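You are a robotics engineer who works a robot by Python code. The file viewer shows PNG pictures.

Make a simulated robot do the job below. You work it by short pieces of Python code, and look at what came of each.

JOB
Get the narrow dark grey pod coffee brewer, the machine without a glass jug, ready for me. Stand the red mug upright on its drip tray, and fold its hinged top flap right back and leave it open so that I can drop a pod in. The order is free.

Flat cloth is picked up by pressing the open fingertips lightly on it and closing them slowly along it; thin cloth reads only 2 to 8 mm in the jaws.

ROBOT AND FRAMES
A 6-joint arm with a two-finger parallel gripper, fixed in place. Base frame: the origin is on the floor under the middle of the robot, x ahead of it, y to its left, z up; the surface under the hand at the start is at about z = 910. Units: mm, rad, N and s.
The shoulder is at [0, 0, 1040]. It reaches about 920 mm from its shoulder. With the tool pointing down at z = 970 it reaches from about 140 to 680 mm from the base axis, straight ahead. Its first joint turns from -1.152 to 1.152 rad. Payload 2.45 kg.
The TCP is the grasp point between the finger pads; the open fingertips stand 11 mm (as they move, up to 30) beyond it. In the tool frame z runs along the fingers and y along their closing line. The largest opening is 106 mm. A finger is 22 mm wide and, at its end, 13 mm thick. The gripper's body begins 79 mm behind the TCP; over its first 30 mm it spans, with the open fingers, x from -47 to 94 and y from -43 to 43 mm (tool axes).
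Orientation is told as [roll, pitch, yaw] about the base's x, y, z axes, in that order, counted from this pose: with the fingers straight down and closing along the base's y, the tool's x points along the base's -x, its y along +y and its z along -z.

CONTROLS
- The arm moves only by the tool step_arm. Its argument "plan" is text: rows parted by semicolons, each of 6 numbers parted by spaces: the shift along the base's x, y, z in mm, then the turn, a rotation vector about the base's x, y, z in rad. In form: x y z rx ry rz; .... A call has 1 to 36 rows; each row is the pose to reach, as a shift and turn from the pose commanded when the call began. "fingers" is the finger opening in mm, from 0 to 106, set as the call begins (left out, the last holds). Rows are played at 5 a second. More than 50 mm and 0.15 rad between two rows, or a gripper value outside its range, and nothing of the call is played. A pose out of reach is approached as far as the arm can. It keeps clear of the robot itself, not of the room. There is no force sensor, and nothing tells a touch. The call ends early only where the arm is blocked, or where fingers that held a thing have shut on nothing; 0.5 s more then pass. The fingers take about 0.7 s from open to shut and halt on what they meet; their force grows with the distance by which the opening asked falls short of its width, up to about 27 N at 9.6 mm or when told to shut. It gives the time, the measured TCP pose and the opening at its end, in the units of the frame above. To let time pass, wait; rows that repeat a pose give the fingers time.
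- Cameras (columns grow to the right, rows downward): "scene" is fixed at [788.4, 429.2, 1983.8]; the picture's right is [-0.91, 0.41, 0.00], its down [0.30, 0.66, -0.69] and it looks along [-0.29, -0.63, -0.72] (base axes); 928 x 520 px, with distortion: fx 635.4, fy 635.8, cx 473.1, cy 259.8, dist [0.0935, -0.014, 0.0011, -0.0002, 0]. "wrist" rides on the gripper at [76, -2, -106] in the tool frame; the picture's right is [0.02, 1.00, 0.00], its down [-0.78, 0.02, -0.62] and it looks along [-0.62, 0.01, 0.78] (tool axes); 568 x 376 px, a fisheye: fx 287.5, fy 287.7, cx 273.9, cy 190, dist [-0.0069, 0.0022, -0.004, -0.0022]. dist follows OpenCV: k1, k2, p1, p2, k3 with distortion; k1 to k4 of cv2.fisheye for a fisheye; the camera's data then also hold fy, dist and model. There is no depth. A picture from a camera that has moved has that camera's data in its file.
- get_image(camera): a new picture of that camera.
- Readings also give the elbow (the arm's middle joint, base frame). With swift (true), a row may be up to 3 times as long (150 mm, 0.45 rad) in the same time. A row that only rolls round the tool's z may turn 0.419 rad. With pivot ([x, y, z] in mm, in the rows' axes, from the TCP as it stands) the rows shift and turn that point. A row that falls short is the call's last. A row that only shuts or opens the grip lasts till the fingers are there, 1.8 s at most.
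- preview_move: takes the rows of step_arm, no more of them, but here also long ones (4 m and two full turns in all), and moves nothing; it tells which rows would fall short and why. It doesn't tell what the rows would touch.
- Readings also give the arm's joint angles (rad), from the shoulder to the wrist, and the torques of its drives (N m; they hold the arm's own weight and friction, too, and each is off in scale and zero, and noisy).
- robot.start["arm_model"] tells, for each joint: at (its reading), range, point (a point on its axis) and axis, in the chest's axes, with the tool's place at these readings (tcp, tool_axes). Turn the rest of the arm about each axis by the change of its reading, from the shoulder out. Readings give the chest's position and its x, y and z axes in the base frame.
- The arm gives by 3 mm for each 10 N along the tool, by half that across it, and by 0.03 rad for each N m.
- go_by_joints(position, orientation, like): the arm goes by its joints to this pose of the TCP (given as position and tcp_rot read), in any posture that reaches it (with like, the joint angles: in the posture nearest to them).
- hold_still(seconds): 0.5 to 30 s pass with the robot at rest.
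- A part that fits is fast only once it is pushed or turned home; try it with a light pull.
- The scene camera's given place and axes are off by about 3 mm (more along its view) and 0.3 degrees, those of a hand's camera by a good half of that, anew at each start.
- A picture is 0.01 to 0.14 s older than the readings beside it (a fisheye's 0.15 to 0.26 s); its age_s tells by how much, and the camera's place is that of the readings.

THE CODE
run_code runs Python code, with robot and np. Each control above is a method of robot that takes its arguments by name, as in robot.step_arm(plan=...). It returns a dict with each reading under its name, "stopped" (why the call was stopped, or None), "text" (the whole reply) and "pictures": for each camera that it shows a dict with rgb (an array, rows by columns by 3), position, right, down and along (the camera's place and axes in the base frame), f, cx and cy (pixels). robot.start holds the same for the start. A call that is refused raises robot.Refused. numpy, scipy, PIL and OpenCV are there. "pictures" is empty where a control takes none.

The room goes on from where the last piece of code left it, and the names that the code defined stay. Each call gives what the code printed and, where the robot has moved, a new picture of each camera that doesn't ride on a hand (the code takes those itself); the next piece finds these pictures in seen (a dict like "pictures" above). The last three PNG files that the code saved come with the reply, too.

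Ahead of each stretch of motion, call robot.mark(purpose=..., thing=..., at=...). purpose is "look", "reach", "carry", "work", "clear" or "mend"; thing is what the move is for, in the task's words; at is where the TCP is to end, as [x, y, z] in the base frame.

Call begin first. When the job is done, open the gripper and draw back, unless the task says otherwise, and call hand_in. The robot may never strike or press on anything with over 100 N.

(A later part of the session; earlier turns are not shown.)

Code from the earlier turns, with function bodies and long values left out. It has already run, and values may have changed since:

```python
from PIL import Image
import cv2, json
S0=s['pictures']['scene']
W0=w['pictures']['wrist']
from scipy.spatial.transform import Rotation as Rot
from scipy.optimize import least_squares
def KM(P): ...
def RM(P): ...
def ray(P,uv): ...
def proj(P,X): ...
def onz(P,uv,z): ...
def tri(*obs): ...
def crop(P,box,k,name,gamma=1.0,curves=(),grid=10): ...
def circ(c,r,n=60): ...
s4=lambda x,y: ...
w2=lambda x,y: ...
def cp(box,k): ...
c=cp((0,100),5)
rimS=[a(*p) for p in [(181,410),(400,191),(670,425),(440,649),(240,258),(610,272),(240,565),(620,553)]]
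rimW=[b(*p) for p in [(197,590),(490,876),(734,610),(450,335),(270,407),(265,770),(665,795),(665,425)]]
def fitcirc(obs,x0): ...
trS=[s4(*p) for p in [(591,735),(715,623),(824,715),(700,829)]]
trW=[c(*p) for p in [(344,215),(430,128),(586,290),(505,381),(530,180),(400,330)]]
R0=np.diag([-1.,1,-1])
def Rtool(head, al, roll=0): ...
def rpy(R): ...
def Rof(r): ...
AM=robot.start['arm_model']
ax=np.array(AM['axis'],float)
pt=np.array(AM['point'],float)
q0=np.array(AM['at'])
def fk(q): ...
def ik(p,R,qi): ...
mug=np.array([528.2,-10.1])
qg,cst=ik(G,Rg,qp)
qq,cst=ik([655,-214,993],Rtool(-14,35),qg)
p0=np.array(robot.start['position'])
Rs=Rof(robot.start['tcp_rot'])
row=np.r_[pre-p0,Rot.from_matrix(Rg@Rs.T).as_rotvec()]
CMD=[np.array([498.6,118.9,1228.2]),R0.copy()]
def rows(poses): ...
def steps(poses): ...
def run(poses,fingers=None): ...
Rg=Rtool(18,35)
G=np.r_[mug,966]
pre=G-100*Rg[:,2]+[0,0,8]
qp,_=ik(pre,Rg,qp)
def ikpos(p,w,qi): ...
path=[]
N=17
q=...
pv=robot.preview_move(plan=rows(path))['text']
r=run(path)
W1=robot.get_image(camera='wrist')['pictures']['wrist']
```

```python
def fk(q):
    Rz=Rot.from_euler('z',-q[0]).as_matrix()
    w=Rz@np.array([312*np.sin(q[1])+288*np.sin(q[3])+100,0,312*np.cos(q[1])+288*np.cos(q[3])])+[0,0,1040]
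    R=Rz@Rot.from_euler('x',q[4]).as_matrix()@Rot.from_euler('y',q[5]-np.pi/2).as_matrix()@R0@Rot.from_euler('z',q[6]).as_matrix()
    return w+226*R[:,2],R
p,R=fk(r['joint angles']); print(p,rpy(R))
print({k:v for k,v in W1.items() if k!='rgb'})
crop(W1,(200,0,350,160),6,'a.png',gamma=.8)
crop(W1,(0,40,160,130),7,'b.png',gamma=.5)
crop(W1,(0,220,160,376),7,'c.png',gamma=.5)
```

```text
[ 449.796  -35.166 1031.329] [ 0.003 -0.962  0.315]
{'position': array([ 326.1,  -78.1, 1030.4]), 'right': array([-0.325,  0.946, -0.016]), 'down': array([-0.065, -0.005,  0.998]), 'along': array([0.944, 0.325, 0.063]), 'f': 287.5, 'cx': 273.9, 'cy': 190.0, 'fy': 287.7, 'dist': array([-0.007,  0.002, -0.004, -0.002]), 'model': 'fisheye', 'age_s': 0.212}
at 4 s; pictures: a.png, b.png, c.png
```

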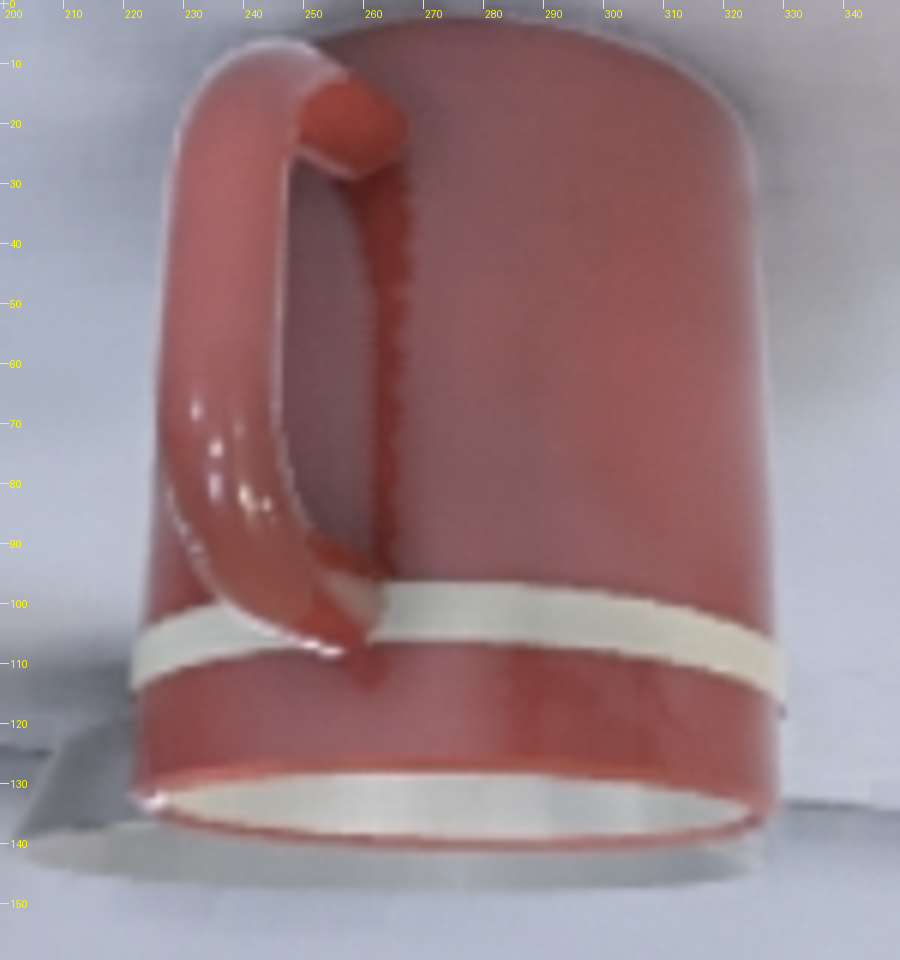

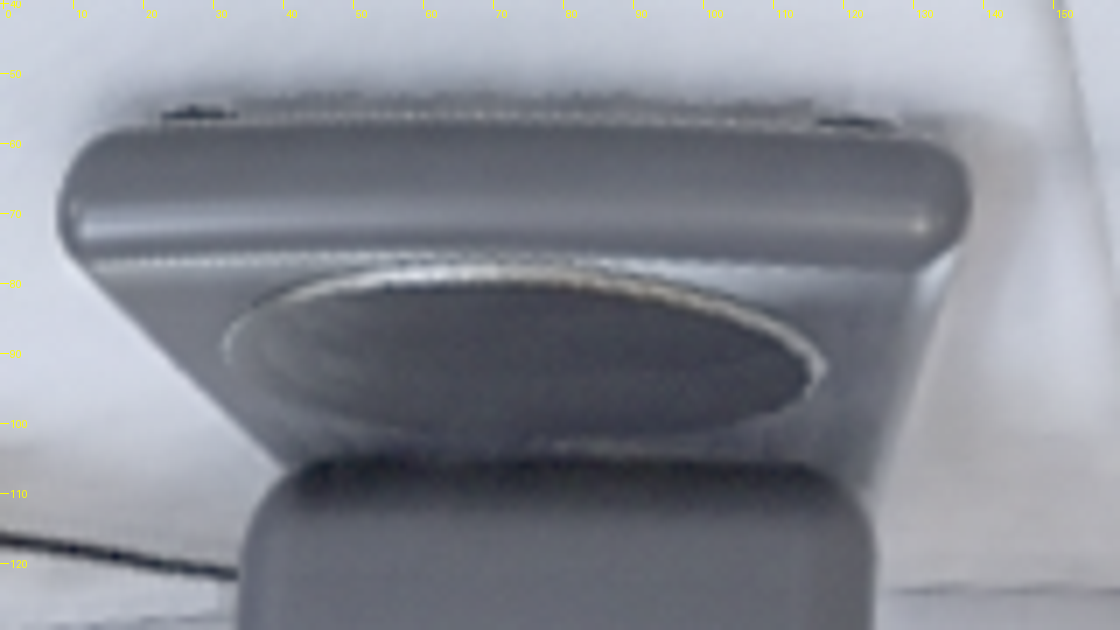

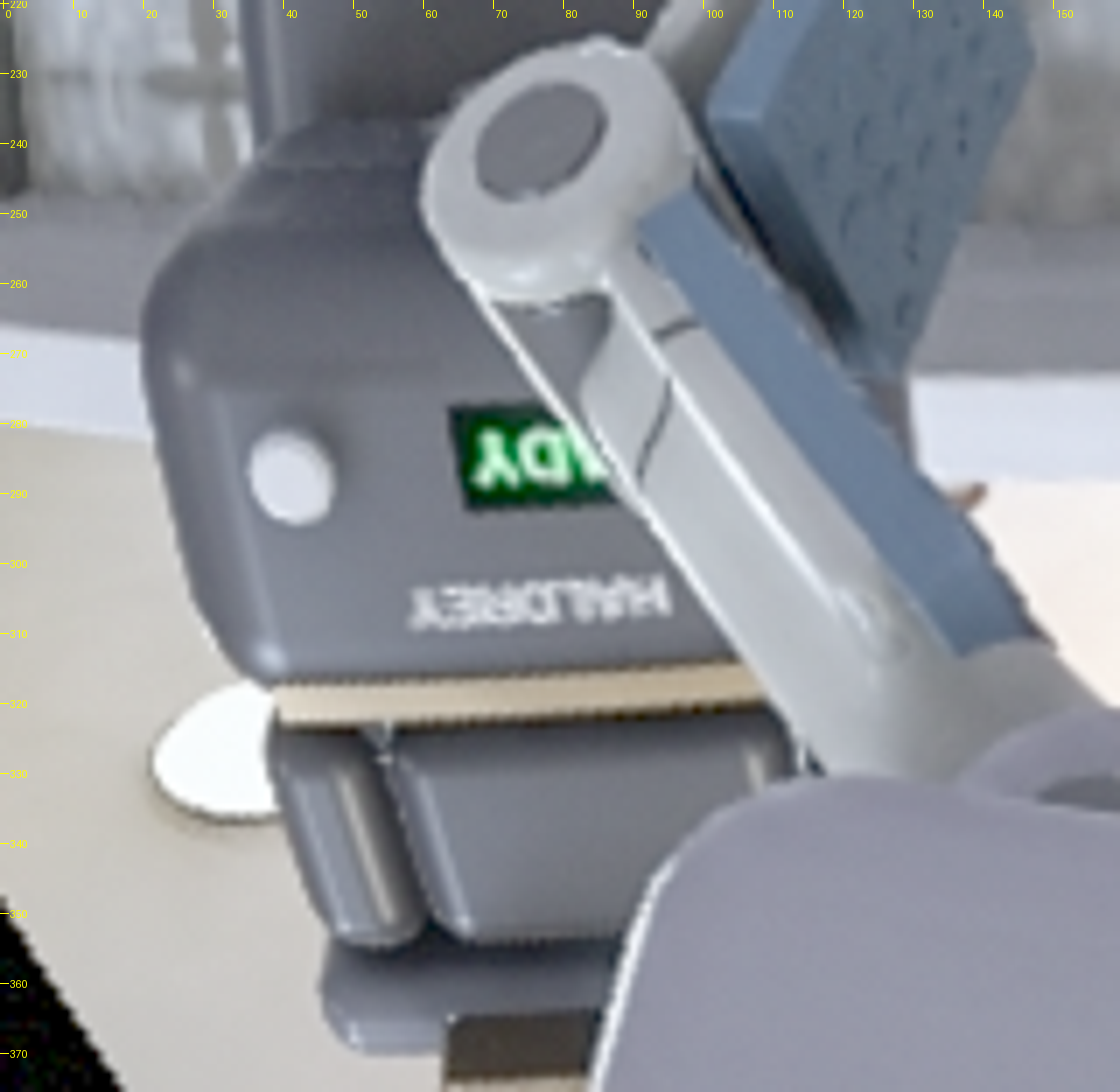

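```python
a1=cp((200,0),6); b1=cp((0,40),7); c1=cp((0,220),7)
def fitc(obs,x0):
    def res(x):
        o=[]
        for P,uv in obs:
            q=proj(P,circ(x[:3],x[3],721)).astype(np.float32).reshape(-1,1,2)
            o+=[cv2.pointPolygonTest(q,(float(u),float(v)),True) for u,v in uv]
        return np.array(o)
    r=least_squares(res,x0,diff_step=1e-3); return r.x,r.fun
rim1=[a1(*p) for p in [(131,799),(778,808),(455,762),(455,851)]]
print(fitc([(S0,rimS),(W0,rimW),(W1,rim1)],[528,-10,1002,40]))
print(fitc([(W0,rimW),(W1,rim1)],[528,-10,1002,40]))
tr1=[b1(*p) for p in [(222,347),(826,372),(500,273),(560,447),(720,307),(310,291)]]
print(fitc([(S0,trS),(W0,trW),(W1,tr1)],[655,-214,937,54]))
print(fitc([(W0,trW),(W1,tr1)],[655,-214,937,54]))
# seam line -> counter height
for z in (905,910,915):
    print(z,onz(W0,[w2(243,20),w2(262,180),w2(283,280)],z)[:,:2].ravel(),onz(W1,[w2(293,10),w2(310,130),w2(336,245)],z)[:,:2].ravel(),onz(S0,[s4(1290,720),s4(860,903),s4(400,1098)],z)[:,:2].ravel())
th=np.radians(-14.2); U=np.array([np.cos(th),np.sin(th),0]); V=np.array([-np.sin(th),np.cos(th),0]); Z=np.array([0,0,1.]); O=np.array([655,-214,0.])
M=lambda u,v,z:O+u*U+v*V+z*Z
toM=lambda X:np.array([(X-O)@U,(X-O)@V,X[2]])
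def onu(P,uv,u):
    d=ray(P,uv); return toM(P['position']+d*(u-(P['position']-O)@U)/(d@U))
def onv(P,uv,v):
    d=ray(P,uv); return toM(P['position']+d*(v-(P['position']-O)@V)/(d@V))
X,e=tri((W0,c(92,521)),(W1,c1(448,406))); print('display corner',toM(X),e)
X,e=tri((W0,c(57,566)),(W1,c1(467,510))); print('display corner',toM(X),e)
for n,p,u in [('head low',(330,340),-42),('stripe',(500,700),-46),('wall top',(520,940),-43),('lid top',(400,1052),-43),('tab root',(447,1015),-43),('tab front low',(445,1078),-65),('head rear low',(350,120),55)]:
    print(n,onu(W1,c1(*p),u))
```

```text
(array([ 527.999,   -8.642, 1002.874,   40.165]), array([-0.464,  0.864,  0.295, -0.787, -0.076,  0.489, -1.089,  0.58 ,
       -0.361,  0.194,  0.886, -0.216, -0.631,  0.01 ,  1.058, -0.391,
        0.456, -0.555,  0.002, -0.634]))
(array([ 527.04 ,   -8.857, 1003.198,   40.076]), array([-0.062, -0.431,  0.55 ,  0.403,  0.011, -0.139,  0.359, -0.22 ,
        0.242, -0.511, -0.295, -0.4  ]))
(array([ 655.018, -211.982,  938.394,   54.717]), array([ 0.114,  0.073,  0.522,  0.089, -0.994, -0.314,  0.65 ,  0.303,
        1.077,  0.42 ,  0.274, -0.976, -0.288, -0.505, -0.242, -0.192]))
(array([ 654.514, -211.742,  938.652,   54.828]), array([-0.884, -0.059,  0.688,  0.217,  1.241,  0.398,  0.388, -0.819,
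       -0.34 , -0.389, -0.269, -0.227]))
905 [ 418.392 -116.406  555.536 -119.366  652.189 -119.306] [ 523.411 -113.058  657.808 -113.913 1072.73  -111.352] [ 394.495 -117.804  619.176 -115.474  831.113 -115.48 ]
910 [ 418.442 -113.699  553.991 -116.625  649.519 -116.565] [ 515.543 -111.664  644.582 -112.485 1042.96  -110.026] [ 396.32  -115.269  619.96  -112.95   830.915 -112.956]
915 [ 418.493 -110.992  552.446 -113.883  646.85  -113.824] [ 507.676 -110.27   631.356 -111.057 1013.19  -108.7  ] [ 398.146 -112.734  620.744 -110.425  830.717 -110.431]
display corner [ -47.049   -7.368 1139.016] [0.7, 0.7]
display corner [ -46.708   -7.69  1156.248] [0.9, 0.9]
head low [ -42.     -25.973 1129.149]
stripe [ -46.      -8.768 1188.809]
wall top [ -43.     -18.201 1237.04 ]
lid top [ -43.     -48.961 1260.143]
tab root [ -43.     -36.942 1252.266]
tab front low [ -65.     -35.465 1249.585]
head rear low [  55.     -38.876 1116.115]
at 4 s; pictures: none, as the robot has not moved
```

```python
O=np.array([654.8,-212,0.]); mug=np.array([527.6,-8.8]); G=np.r_[mug,968]
from scipy.spatial.transform import Slerp
def line(p1,R1,n,p0=None,R0_=None,ease=.6):
    p0=CMD[0] if p0 is None else p0; Ra=CMD[1] if R0_ is None else R0_
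    sl=Slerp([0,1],Rot.from_matrix([Ra,R1])); out=[]
    for i in range(1,n+1):
        t=i/n; s=min(1,(1-ease)*t+ease*(3*t*t-2*t**3)); out.append((p0+(np.array(p1)-p0)*s,sl(s).as_matrix()))
    return out
robot.mark(purpose='reach',thing='red mug',at=[float(x) for x in G])
r=run(line(G,Rg,6))
W2=robot.get_image(camera='wrist')['pictures']['wrist']
crop(W2,(0,0,568,376),2,'w.png',curves=[circ([*mug,1003],40.1),circ([*mug,912],40.1)],grid=50)
```

```text
time: 5.5
position: [526.8, -7.4, 966.8]
tcp_rot: [0.001, -0.961, 0.312]
grip_width: 106.0
joint angles: [0.185, 0.318, 0.0, 2.553, 0.604, 0.768, -0.763]
joint torques: [-0.55, -10.77, -1.0, -7.17, 0.64, -0.95, -0.18]
elbow: [91.6, -16.6, 1339.7]
joints allow a turn about the tool's z of: [3.665, -2.269]
chest position: [-0.7, 0.7, 1041.1]
chest axes: [[1.0, 0.0, 0.0], [0.0, 1.0, 0.0], [0.0, 0.0, 1.0]]
stopped: None | aim [527.6  -8.8 968. ] [ 0.    -0.96   0.314]
at 6 s; pictures: scene, w.png
```

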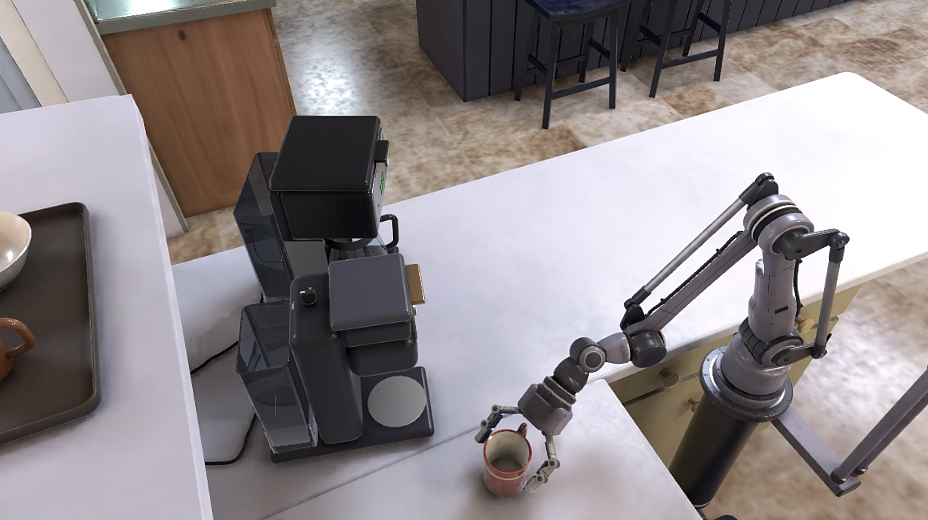

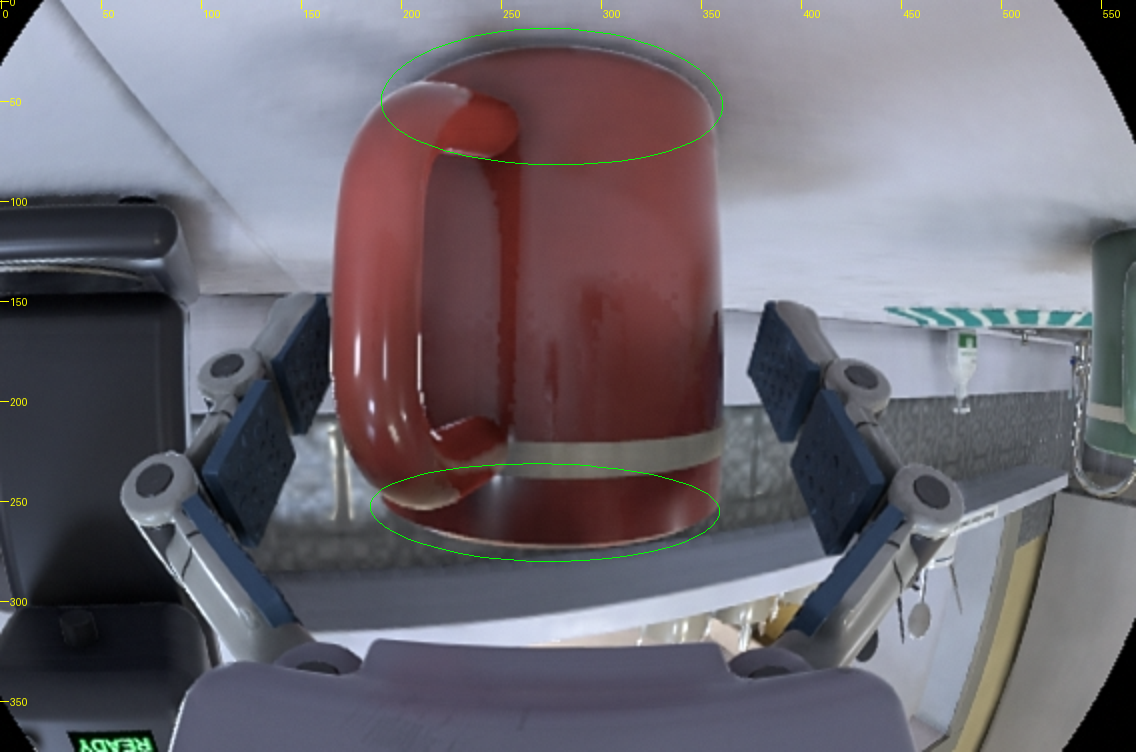

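```python
print('spout',onv(W2,w2(77,610),0),onv(W2,w2(77,622),0),onu(W2,w2(77,615),0))
print('tray front top',onu(W2,w2(5,273),-52), 'foot',onu(W2,w2(135,197),-54))
r=run([(G,Rg)],fingers=66)
W3=robot.get_image(camera='wrist')['pictures']['wrist']
crop(W3,(0,0,568,376),2,'w.png',curves=[circ([*mug,1003],40.1),circ([*mug,912],40.1),circ([*O[:2],938.5],54.7)],grid=50)
```

```text
spout [  19.014   -0.    1103.615] [  13.049    0.    1107.899] [  -0.       5.271 1097.792]
tray front top [-52.      2.403 939.386] foot [-54.     57.818 911.765]
time: 6.2
position: [526.8, -7.3, 967.2]
tcp_rot: [-0.001, -0.964, 0.316]
grip_width: 77.2
joint angles: [0.185, 0.316, 0.0, 2.553, 0.604, 0.764, -0.763]
joint torques: [-0.27, -10.72, -1.47, -7.12, 0.4, -0.68, -0.09]
elbow: [91.6, -16.6, 1339.7]
joints allow a turn about the tool's z of: [3.665, -2.269]
chest position: [-0.7, 0.7, 1041.1]
chest axes: [[1.0, 0.0, 0.0], [0.0, 1.0, 0.0], [0.0, 0.0, 1.0]]
stopped: None | aim [527.6  -8.8 968. ] [ 0.    -0.96   0.314]
at 6 s; pictures: scene, w.png
```

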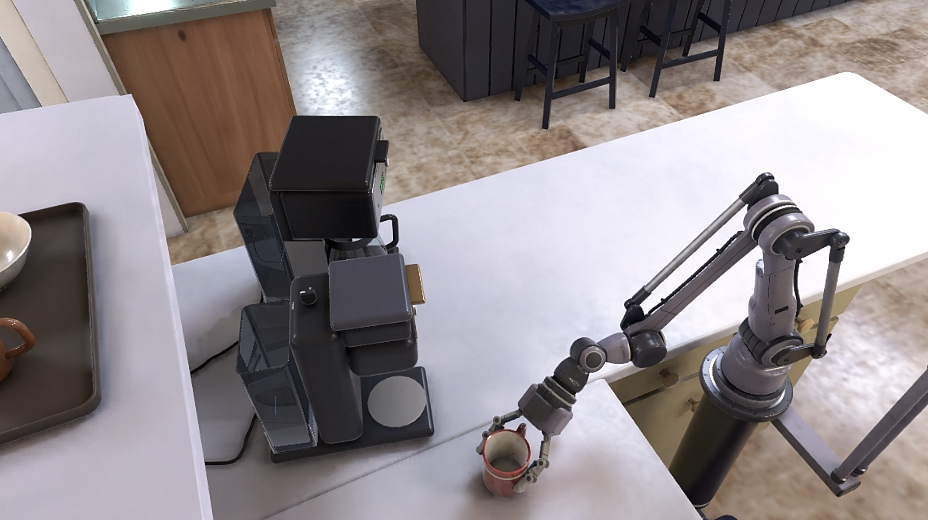

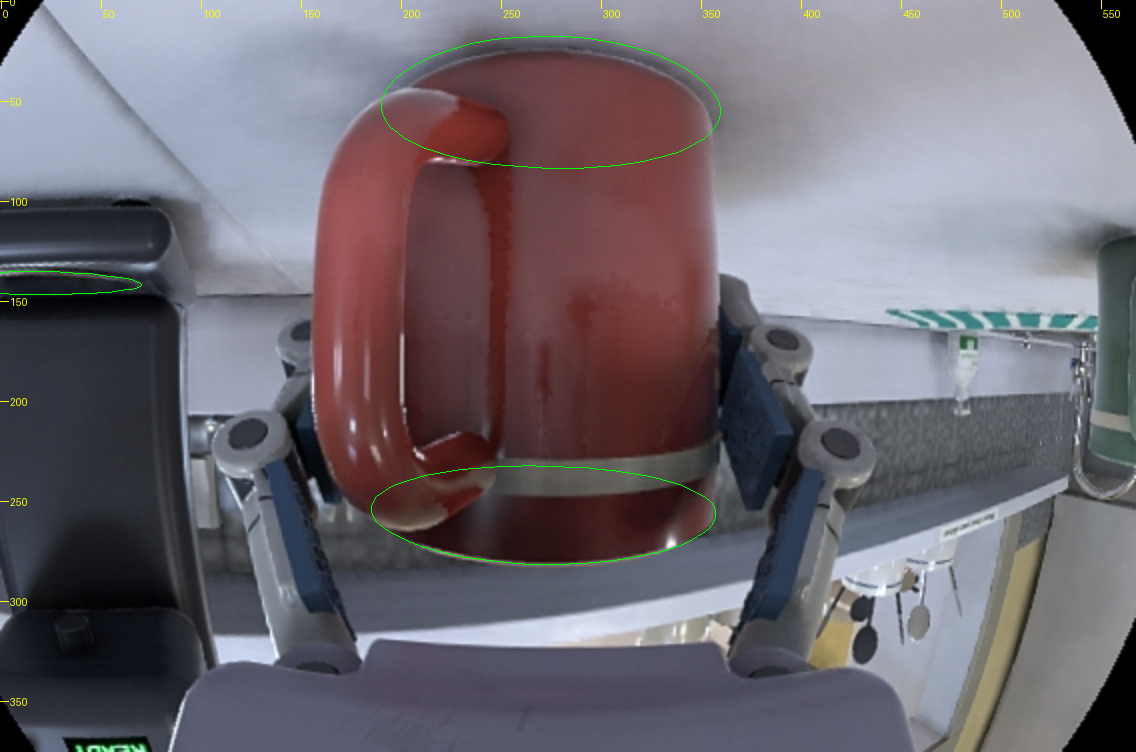

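```python
from math import comb
def bez(ctrl,R1,n,ease=.6,rs=lambda s:s):
    C=np.array([CMD[0]]+list(ctrl),float); k=len(C)-1; sl=Slerp([0,1],Rot.from_matrix([CMD[1],R1])); out=[]
    for i in range(1,n+1):
        t=i/n; s=min(1,(1-ease)*t+ease*(3*t*t-2*t**3))
        out.append((sum(comb(k,j)*s**j*(1-s)**(k-j)*C[j] for j in range(k+1)),sl(np.clip(rs(s),0,1)).as_matrix()))
    return out
Rp=Rtool(-12,35)
path=bez([G+[0,0,65],M(-175,0,1014),M(-100,0,1012)],Rp,13,rs=lambda s:3*s*s-2*s**3)
print(steps(path)); pv=robot.preview_move(plan=rows(path+[(M(0,0,995),Rp)]))['text']; print(pv)
assert 'every row is in reach' in pv
robot.mark(purpose='carry',thing='red mug',at=[float(x) for x in M(0,0,995)])
r=run(path)
W4=robot.get_image(camera='wrist')['pictures']['wrist']
crop(W4,(0,0,568,376),2,'w.png',gamma=.7,curves=[circ([*O[:2],938.5],54.7)],grid=50)
```

```text
[(7.6, 0.003), (10.2, 0.012), (13.0, 0.027), (16.7, 0.045), (20.7, 0.062), (24.0, 0.074), (25.4, 0.078), (24.6, 0.074), (22.0, 0.062), (18.5, 0.045), (15.0, 0.027), (12.1, 0.012), (8.9, 0.003)]
every row is in reach
time: 9.2
position: [557.9, -187.5, 1012.7]
tcp_rot: [0.001, -0.96, -0.207]
grip_width: 77.2
joint angles: [0.379, 0.307, 0.0, 2.316, 0.244, 0.634, -0.297]
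joint torques: [-0.8, -12.56, -1.4, -9.1, 0.35, -1.81, -0.16]
elbow: [86.2, -35.9, 1335.3]
joints allow a turn about the tool's z of: [3.316, -2.618]
chest position: [-0.7, 0.7, 1041.1]
chest axes: [[1.0, 0.0, 0.0], [0.0, 1.0, 0.0], [0.0, 0.0, 1.0]]
stopped: None | aim [ 557.855 -187.469 1012.   ] [ 0.    -0.96  -0.209]
at 9 s; pictures: scene, w.png
```

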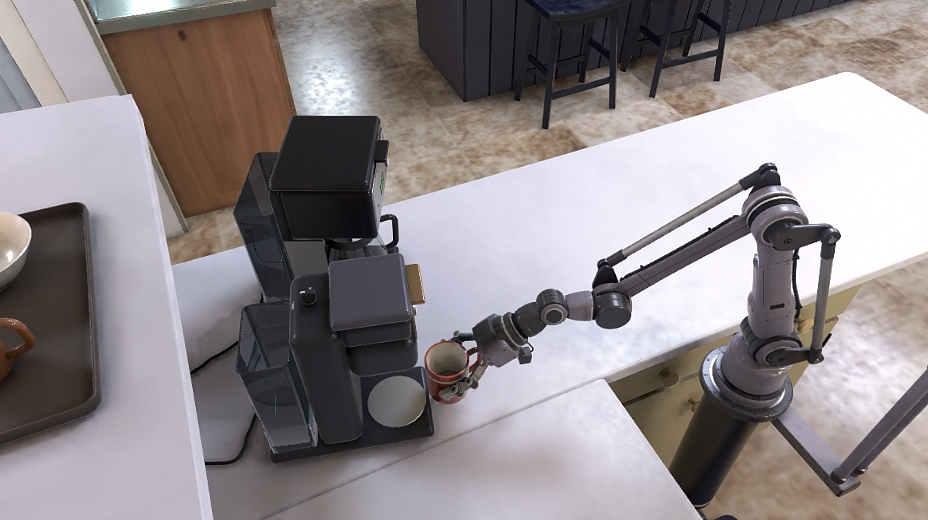

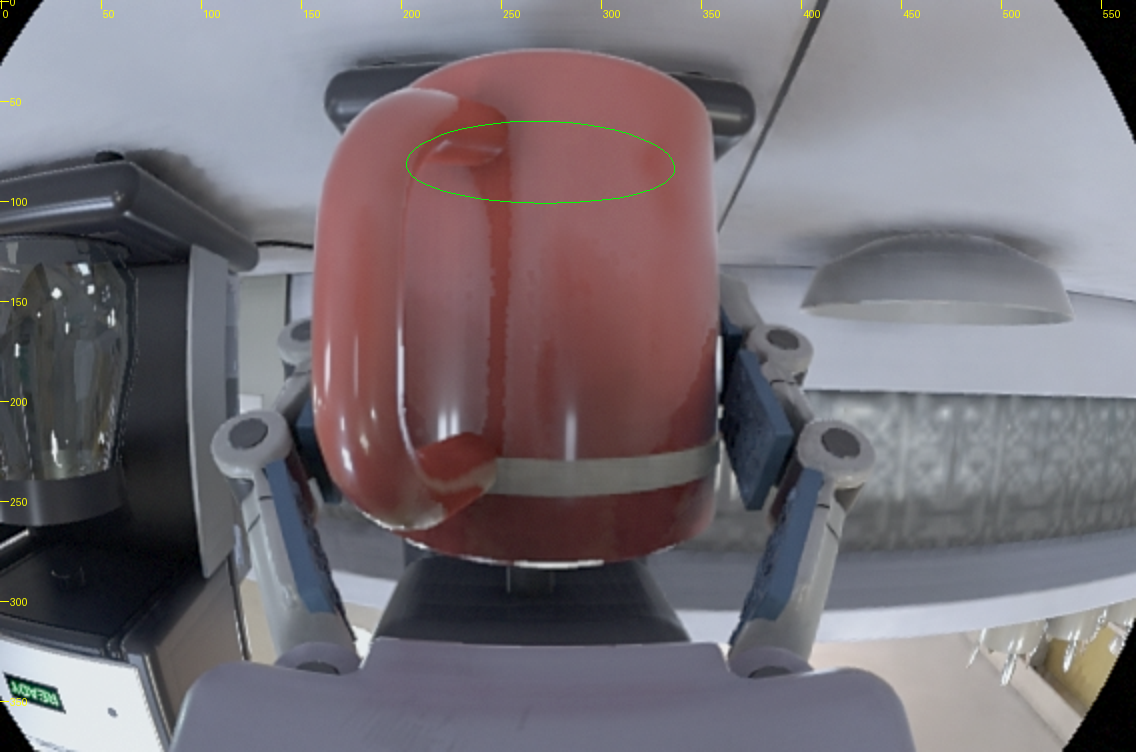

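```python
S4=seen['scene']; p=np.array(r['position'])
crop(S4,(405,310,545,420),8,'a.png',gamma=.8,curves=[circ([p[0],p[1],p[2]+36],40.1),circ([p[0],p[1],p[2]-55],38)])
crop(S0,(465,410,555,505),8,'b.png',gamma=.8,curves=[circ([*mug,1003],40.1),circ([*mug,912],38)])
ov=np.concatenate([W2['rgb'][:300,140:400],W4['rgb'][:300,140:400]],1)
Image.fromarray(ov).resize((1560,900),Image.BICUBIC).save('c.png')
print(onu(W4,w2(325,97),-52),onu(W4,w2(756,107),-52))
```

```text
[-52.    -75.691 925.84 ] [-52.     73.089 924.561]
at 9 s; pictures: a.png, b.png, c.png
```

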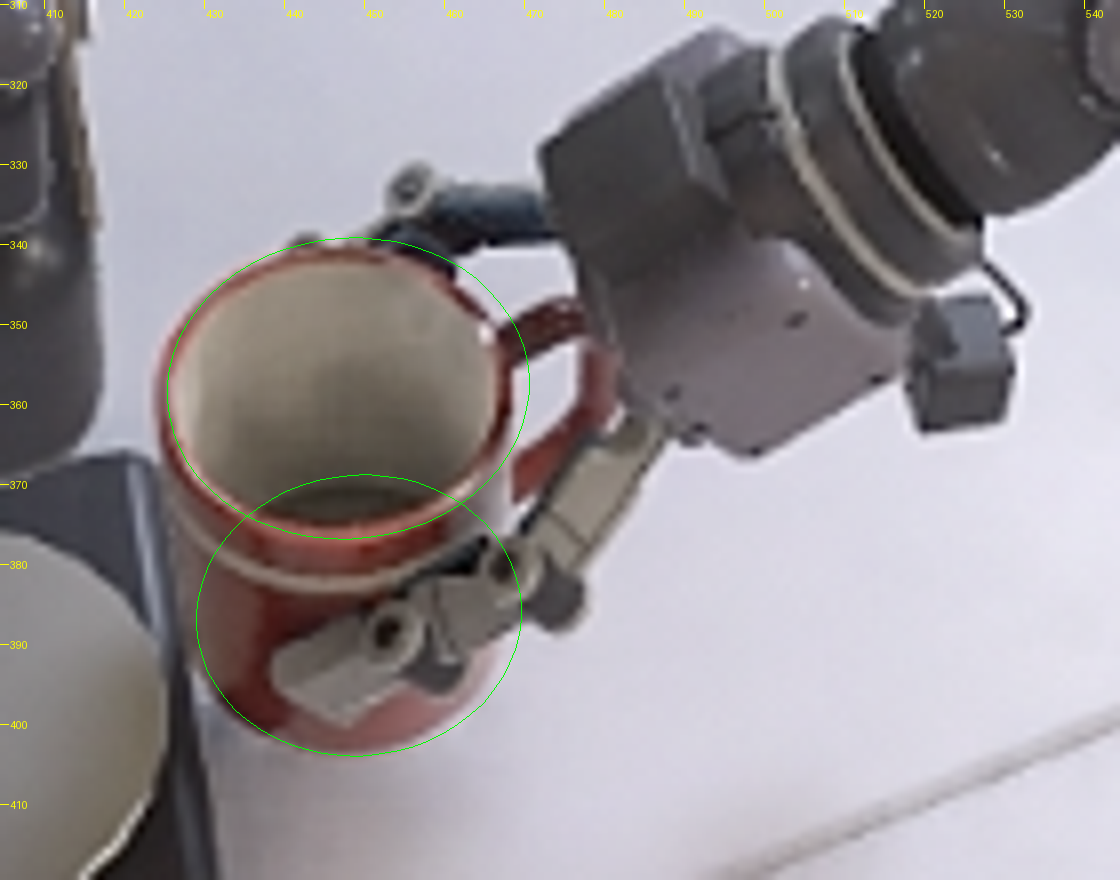

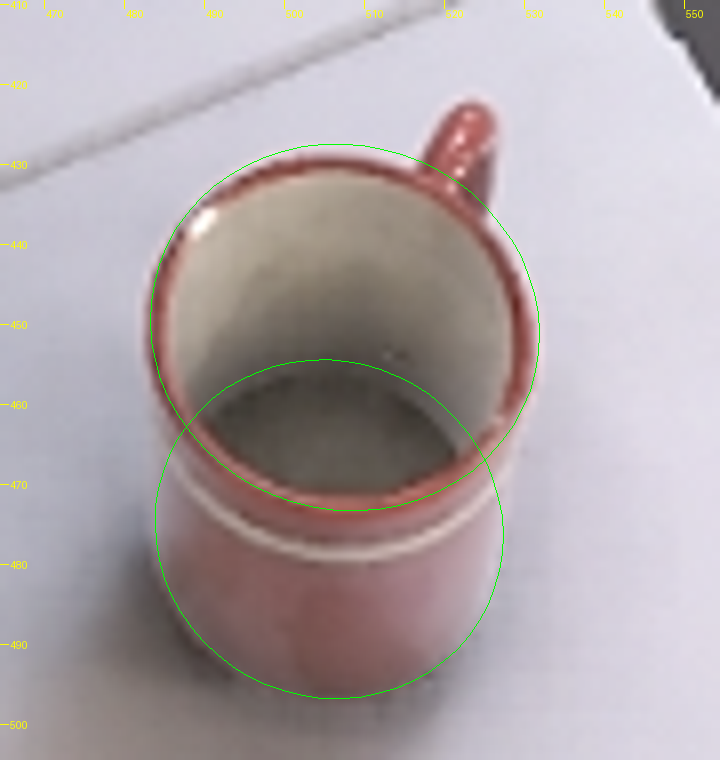

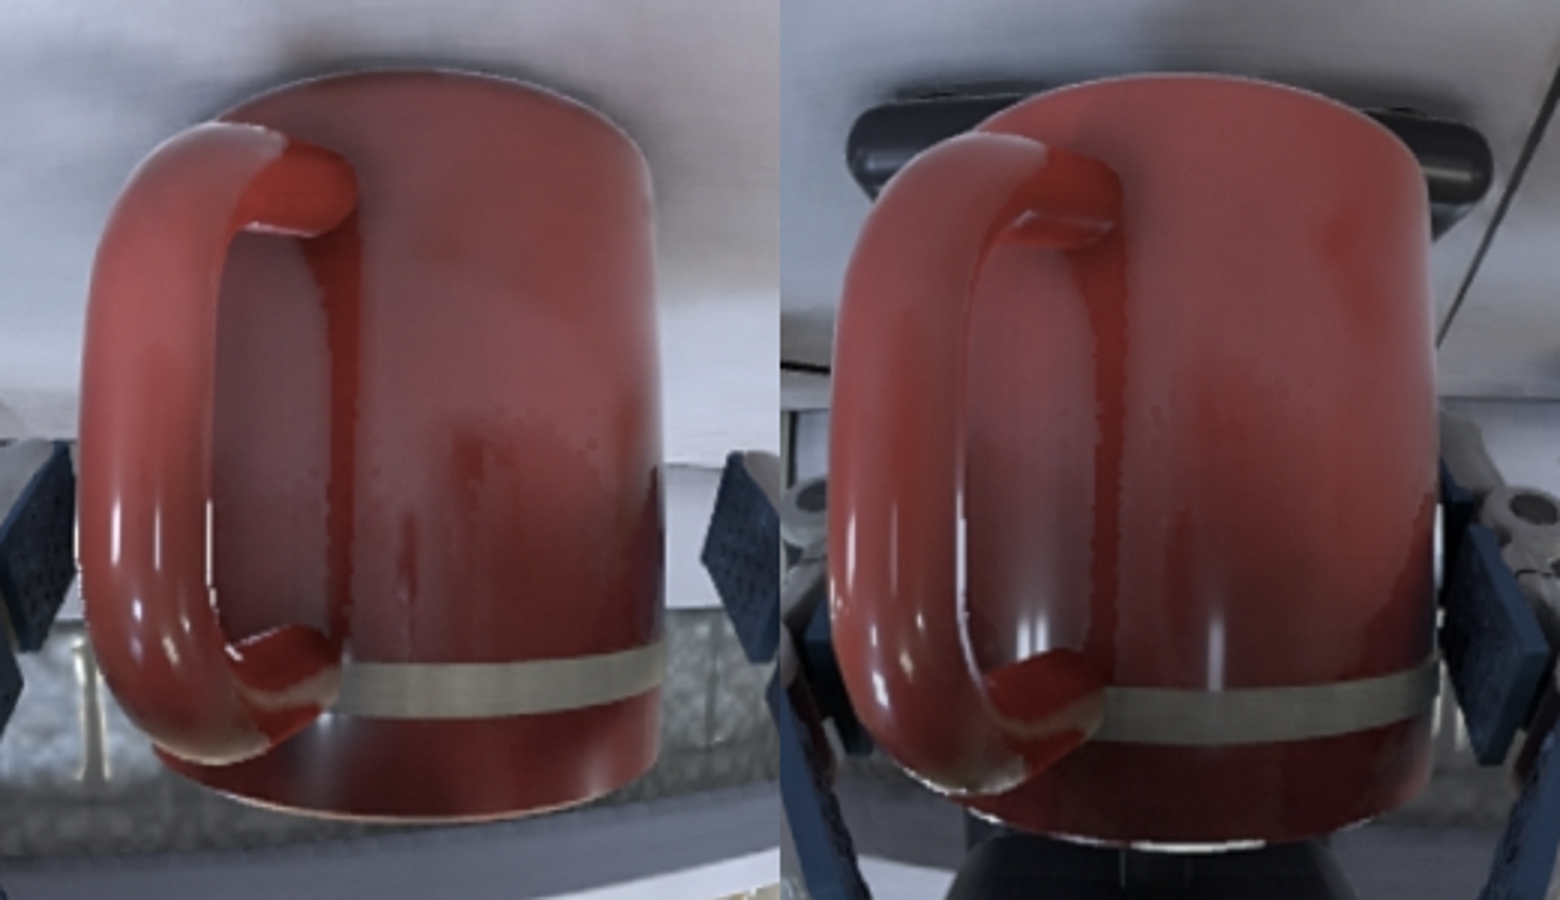

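```python
PL=M(-1,-1,993.5)
path=bez([M(-30,-1,1008),M(-1,-1,1008),M(-1,-1,1003),PL],Rp,9,ease=.7)
print([toM(p) for p,_ in path])
robot.mark(purpose='carry',thing='red mug',at=[float(x) for x in PL])
r=run(path)
import time; time.sleep(.4)
W5=robot.get_image(camera='wrist')['pictures']['wrist']; S5=robot.get_image(camera='scene')['pictures']['scene']
crop(W5,(0,0,568,376),2,'w.png',gamma=.7,curves=[circ([*O[:2],938.5],54.7)],grid=50)
crop(S5,(340,300,520,450),6,'a.png',gamma=.8)
```

```text
[array([ -84.745,   -0.21 , 1011.155]), array([ -62.32 ,   -0.49 , 1009.968]), array([ -39.499,   -0.733, 1008.655]), array([ -21.17 ,   -0.891, 1007.078]), array([  -9.364,   -0.967, 1004.934]), array([  -3.48 ,   -0.994, 1002.072]), array([ -1.422,  -0.999, 998.74 ]), array([ -1.022,  -1.   , 995.59 ]), array([ -1. ,  -1. , 993.5])]
time: 11.2
position: [654.3, -212.3, 994.9]
tcp_rot: [0.001, -0.963, -0.207]
grip_width: 77.2
joint angles: [0.354, 0.597, 0.0, 2.224, 0.211, 0.625, -0.258]
joint torques: [-0.17, -14.93, -1.35, -8.28, 0.27, -1.08, -0.23]
elbow: [163.1, -60.8, 1297.1]
joints allow a turn about the tool's z of: [3.142, -2.793]
chest position: [-0.7, 0.7, 1041.1]
chest axes: [[1.0, 0.0, 0.0], [0.0, 1.0, 0.0], [0.0, 0.0, 1.0]]
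stopped: None | aim [ 653.585 -212.724  993.5  ] [ 0.    -0.96  -0.209]
at 11 s; pictures: scene, w.png, a.png
```

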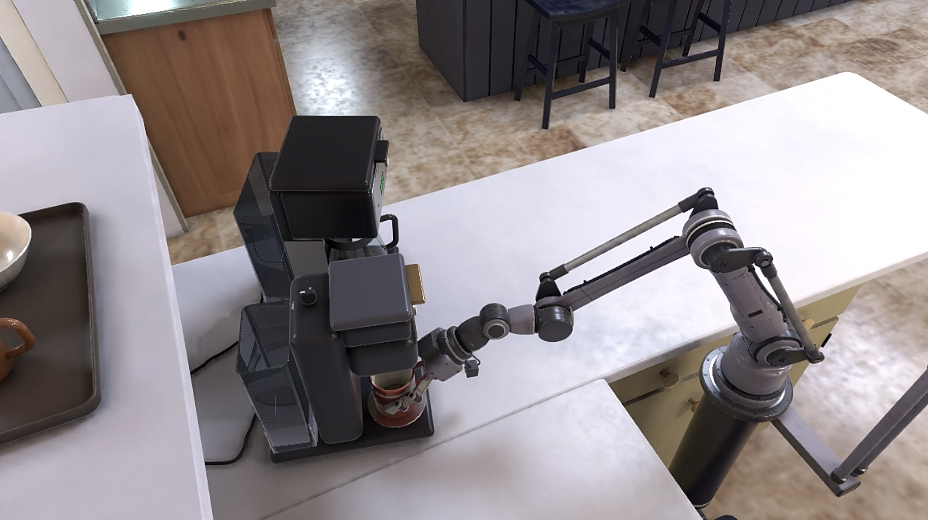

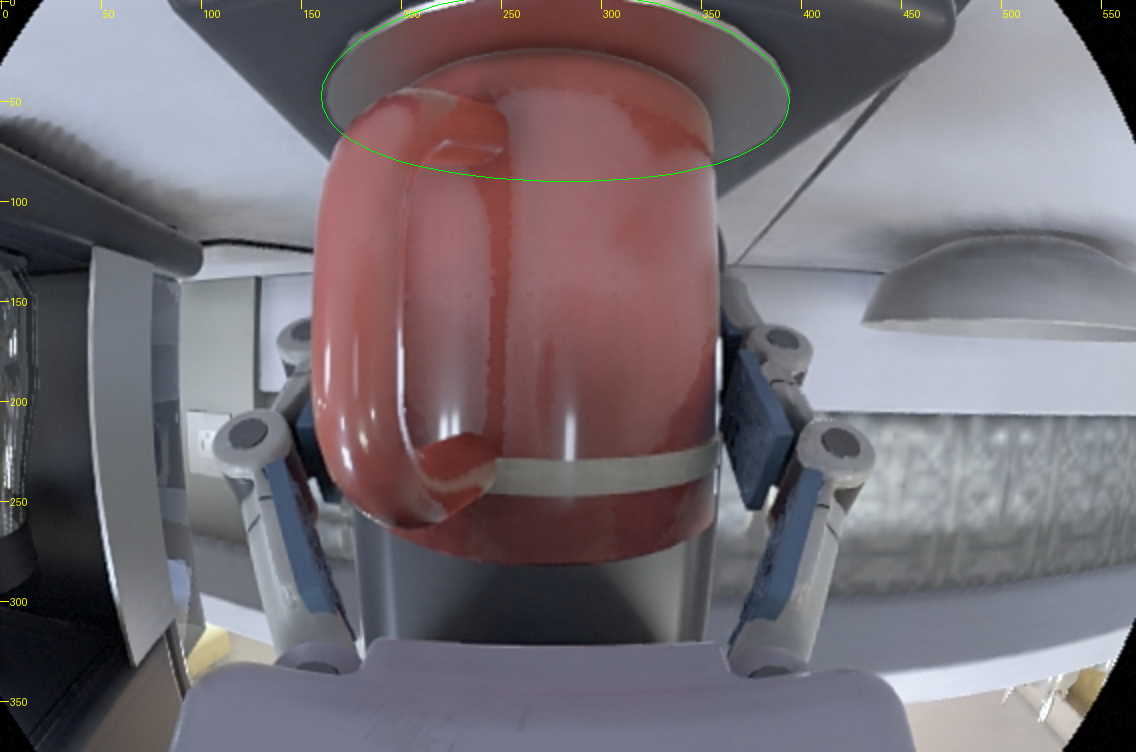

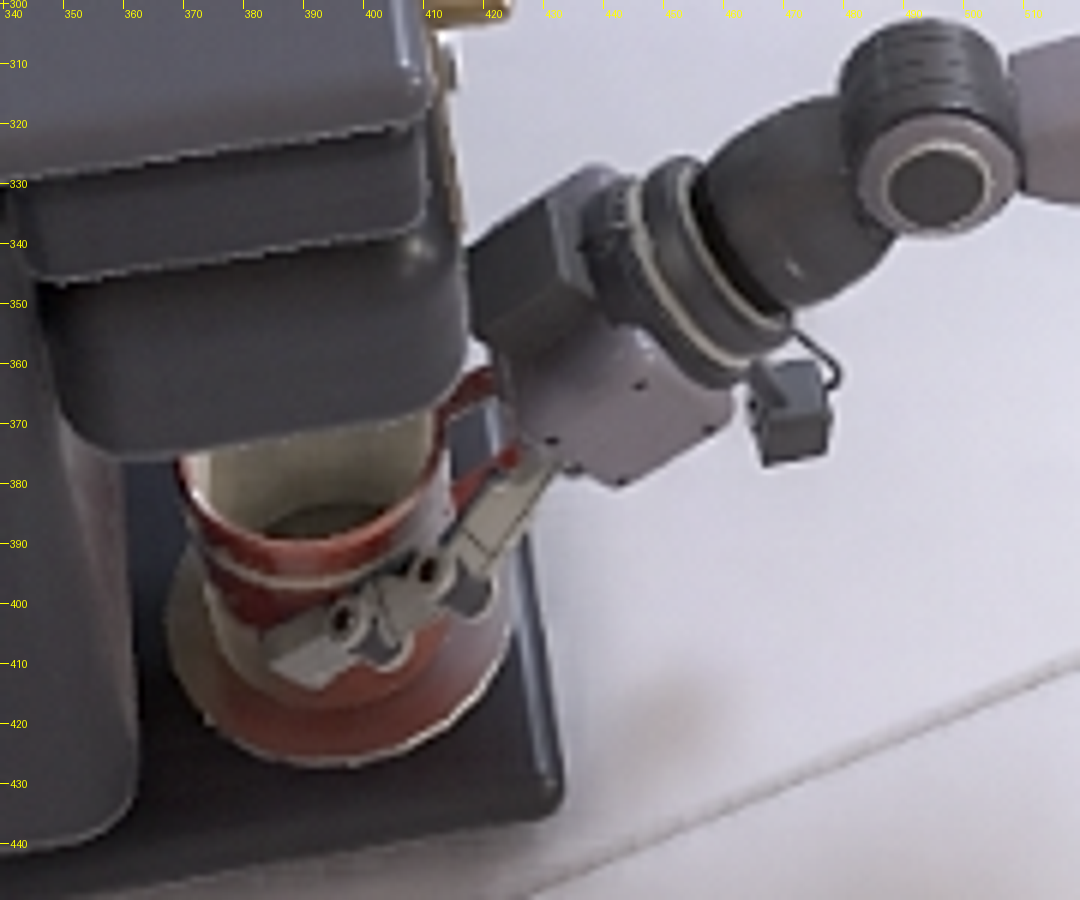

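```python
B=M(-100,-3,1058); Rb=Rtool(-12,32)
robot.mark(purpose='clear',thing='red mug',at=[float(x) for x in B])
r=run([(PL,Rp)],fingers=106)
assert r['grip_width']>98
r=run(bez([M(-55,-2.5,1020),B],Rb,5,ease=.4),fingers=106)
Rf=Rtool(-14.2,10)
PF=M(-115,0,1235)
path=bez([M(-140,-2,1095),M(-150,0,1215),PF],Rf,8)
print([toM(p) for p,_ in path],steps(path))
pv=robot.preview_move(plan=rows(path+[(M(-80,0,1235),Rf),(M(-50,0,1330),Rf),(M(40,0,1365),Rf),(M(90,0,1355),Rf)]))['text']; print(pv)
W6=robot.get_image(camera='wrist')['pictures']['wrist']
crop(W6,(0,0,568,376),2,'a.png',gamma=.7,curves=[circ([*O[:2],938.5],54.7)],grid=50)
if 'every row is in reach' in pv:
    robot.mark(purpose='reach',thing='hinged top flap of the pod coffee brewer',at=[float(x) for x in M(-80,0,1235)])
    r=run(path,fingers=20)
    time.sleep(.4)
    W7=robot.get_image(camera='wrist')['pictures']['wrist']; S7=robot.get_image(camera='scene')['pictures']['scene']
    crop(W7,(0,0,568,376),2,'w.png',gamma=.7,grid=50)
    crop(S7,(320,230,520,450),5,'b.png',gamma=.8)
```

```text
time: 12.0
position: [654.6, -212.7, 992.4]
tcp_rot: [-0.002, -0.961, -0.213]
grip_width: 106.0
joint angles: [0.351, 0.597, 0.0, 2.229, 0.194, 0.62, -0.239]
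joint torques: [-0.21, -15.35, -0.74, -9.51, 0.18, -1.3, -0.23]
elbow: [163.8, -61.3, 1298.7]
joints allow a turn about the tool's z of: [3.142, -2.793]
chest position: [-0.7, 0.7, 1041.1]
chest axes: [[1.0, 0.0, 0.0], [0.0, 1.0, 0.0], [0.0, 0.0, 1.0]]
stopped: None | aim [ 653.585 -212.724  993.5  ] [ 0.    -0.96  -0.209]
time: 13.5
position: [557.4, -191.2, 1059.2]
tcp_rot: [-0.005, -1.009, -0.212]
grip_width: 106.0
joint angles: [0.384, 0.208, 0.0, 2.187, 0.26, 0.583, -0.311]
joint torques: [-0.97, -10.52, -1.22, -8.51, 0.34, -1.46, -0.21]
elbow: [59.2, -23.7, 1346.3]
joints allow a turn about the tool's z of: [3.316, -2.618]
chest position: [-0.7, 0.7, 1041.1]
chest axes: [[1.0, 0.0, 0.0], [0.0, 1.0, 0.0], [0.0, 0.0, 1.0]]
stopped: None | aim [ 557.12  -190.378 1058.   ] [-0.    -1.012 -0.209]
[array([-108.57 ,   -2.757, 1067.762]), array([-119.762,   -2.328, 1087.522]), array([-129.798,   -1.752, 1117.298]), array([-135.625,   -1.125, 1152.875]), array([-135.681,   -0.575, 1187.144]), array([-130.385,   -0.203, 1213.444]), array([-122.188,   -0.033, 1228.81 ]), array([-115.,   -0., 1235.])] [(13.0, 0.029), (22.7, 0.046), (31.4, 0.056), (36.1, 0.062), (34.3, 0.062), (26.8, 0.056), (17.4, 0.046), (9.5, 0.029)]
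every row is in reach
time: 15.6
position: [543.5, -183.2, 1235.4]
tcp_rot: [-0.016, -1.392, -0.235]
grip_width: 19.8
joint angles: [0.377, -0.082, 0.0, 1.836, 0.616, 0.218, -0.63]
joint torques: [-0.78, -8.73, -1.17, -9.68, 0.32, -1.44, -0.16]
elbow: [-23.3, 10.0, 1352.2]
joints allow a turn about the tool's z of: [3.665, -2.443]
chest position: [-0.7, 0.7, 1041.1]
chest axes: [[1.0, 0.0, 0.0], [0.0, 1.0, 0.0], [0.0, 0.0, 1.0]]
stopped: None | aim [ 543.314 -183.79  1235.   ] [-0.    -1.396 -0.248]
at 16 s; pictures: scene, a.png, w.png, b.png
```

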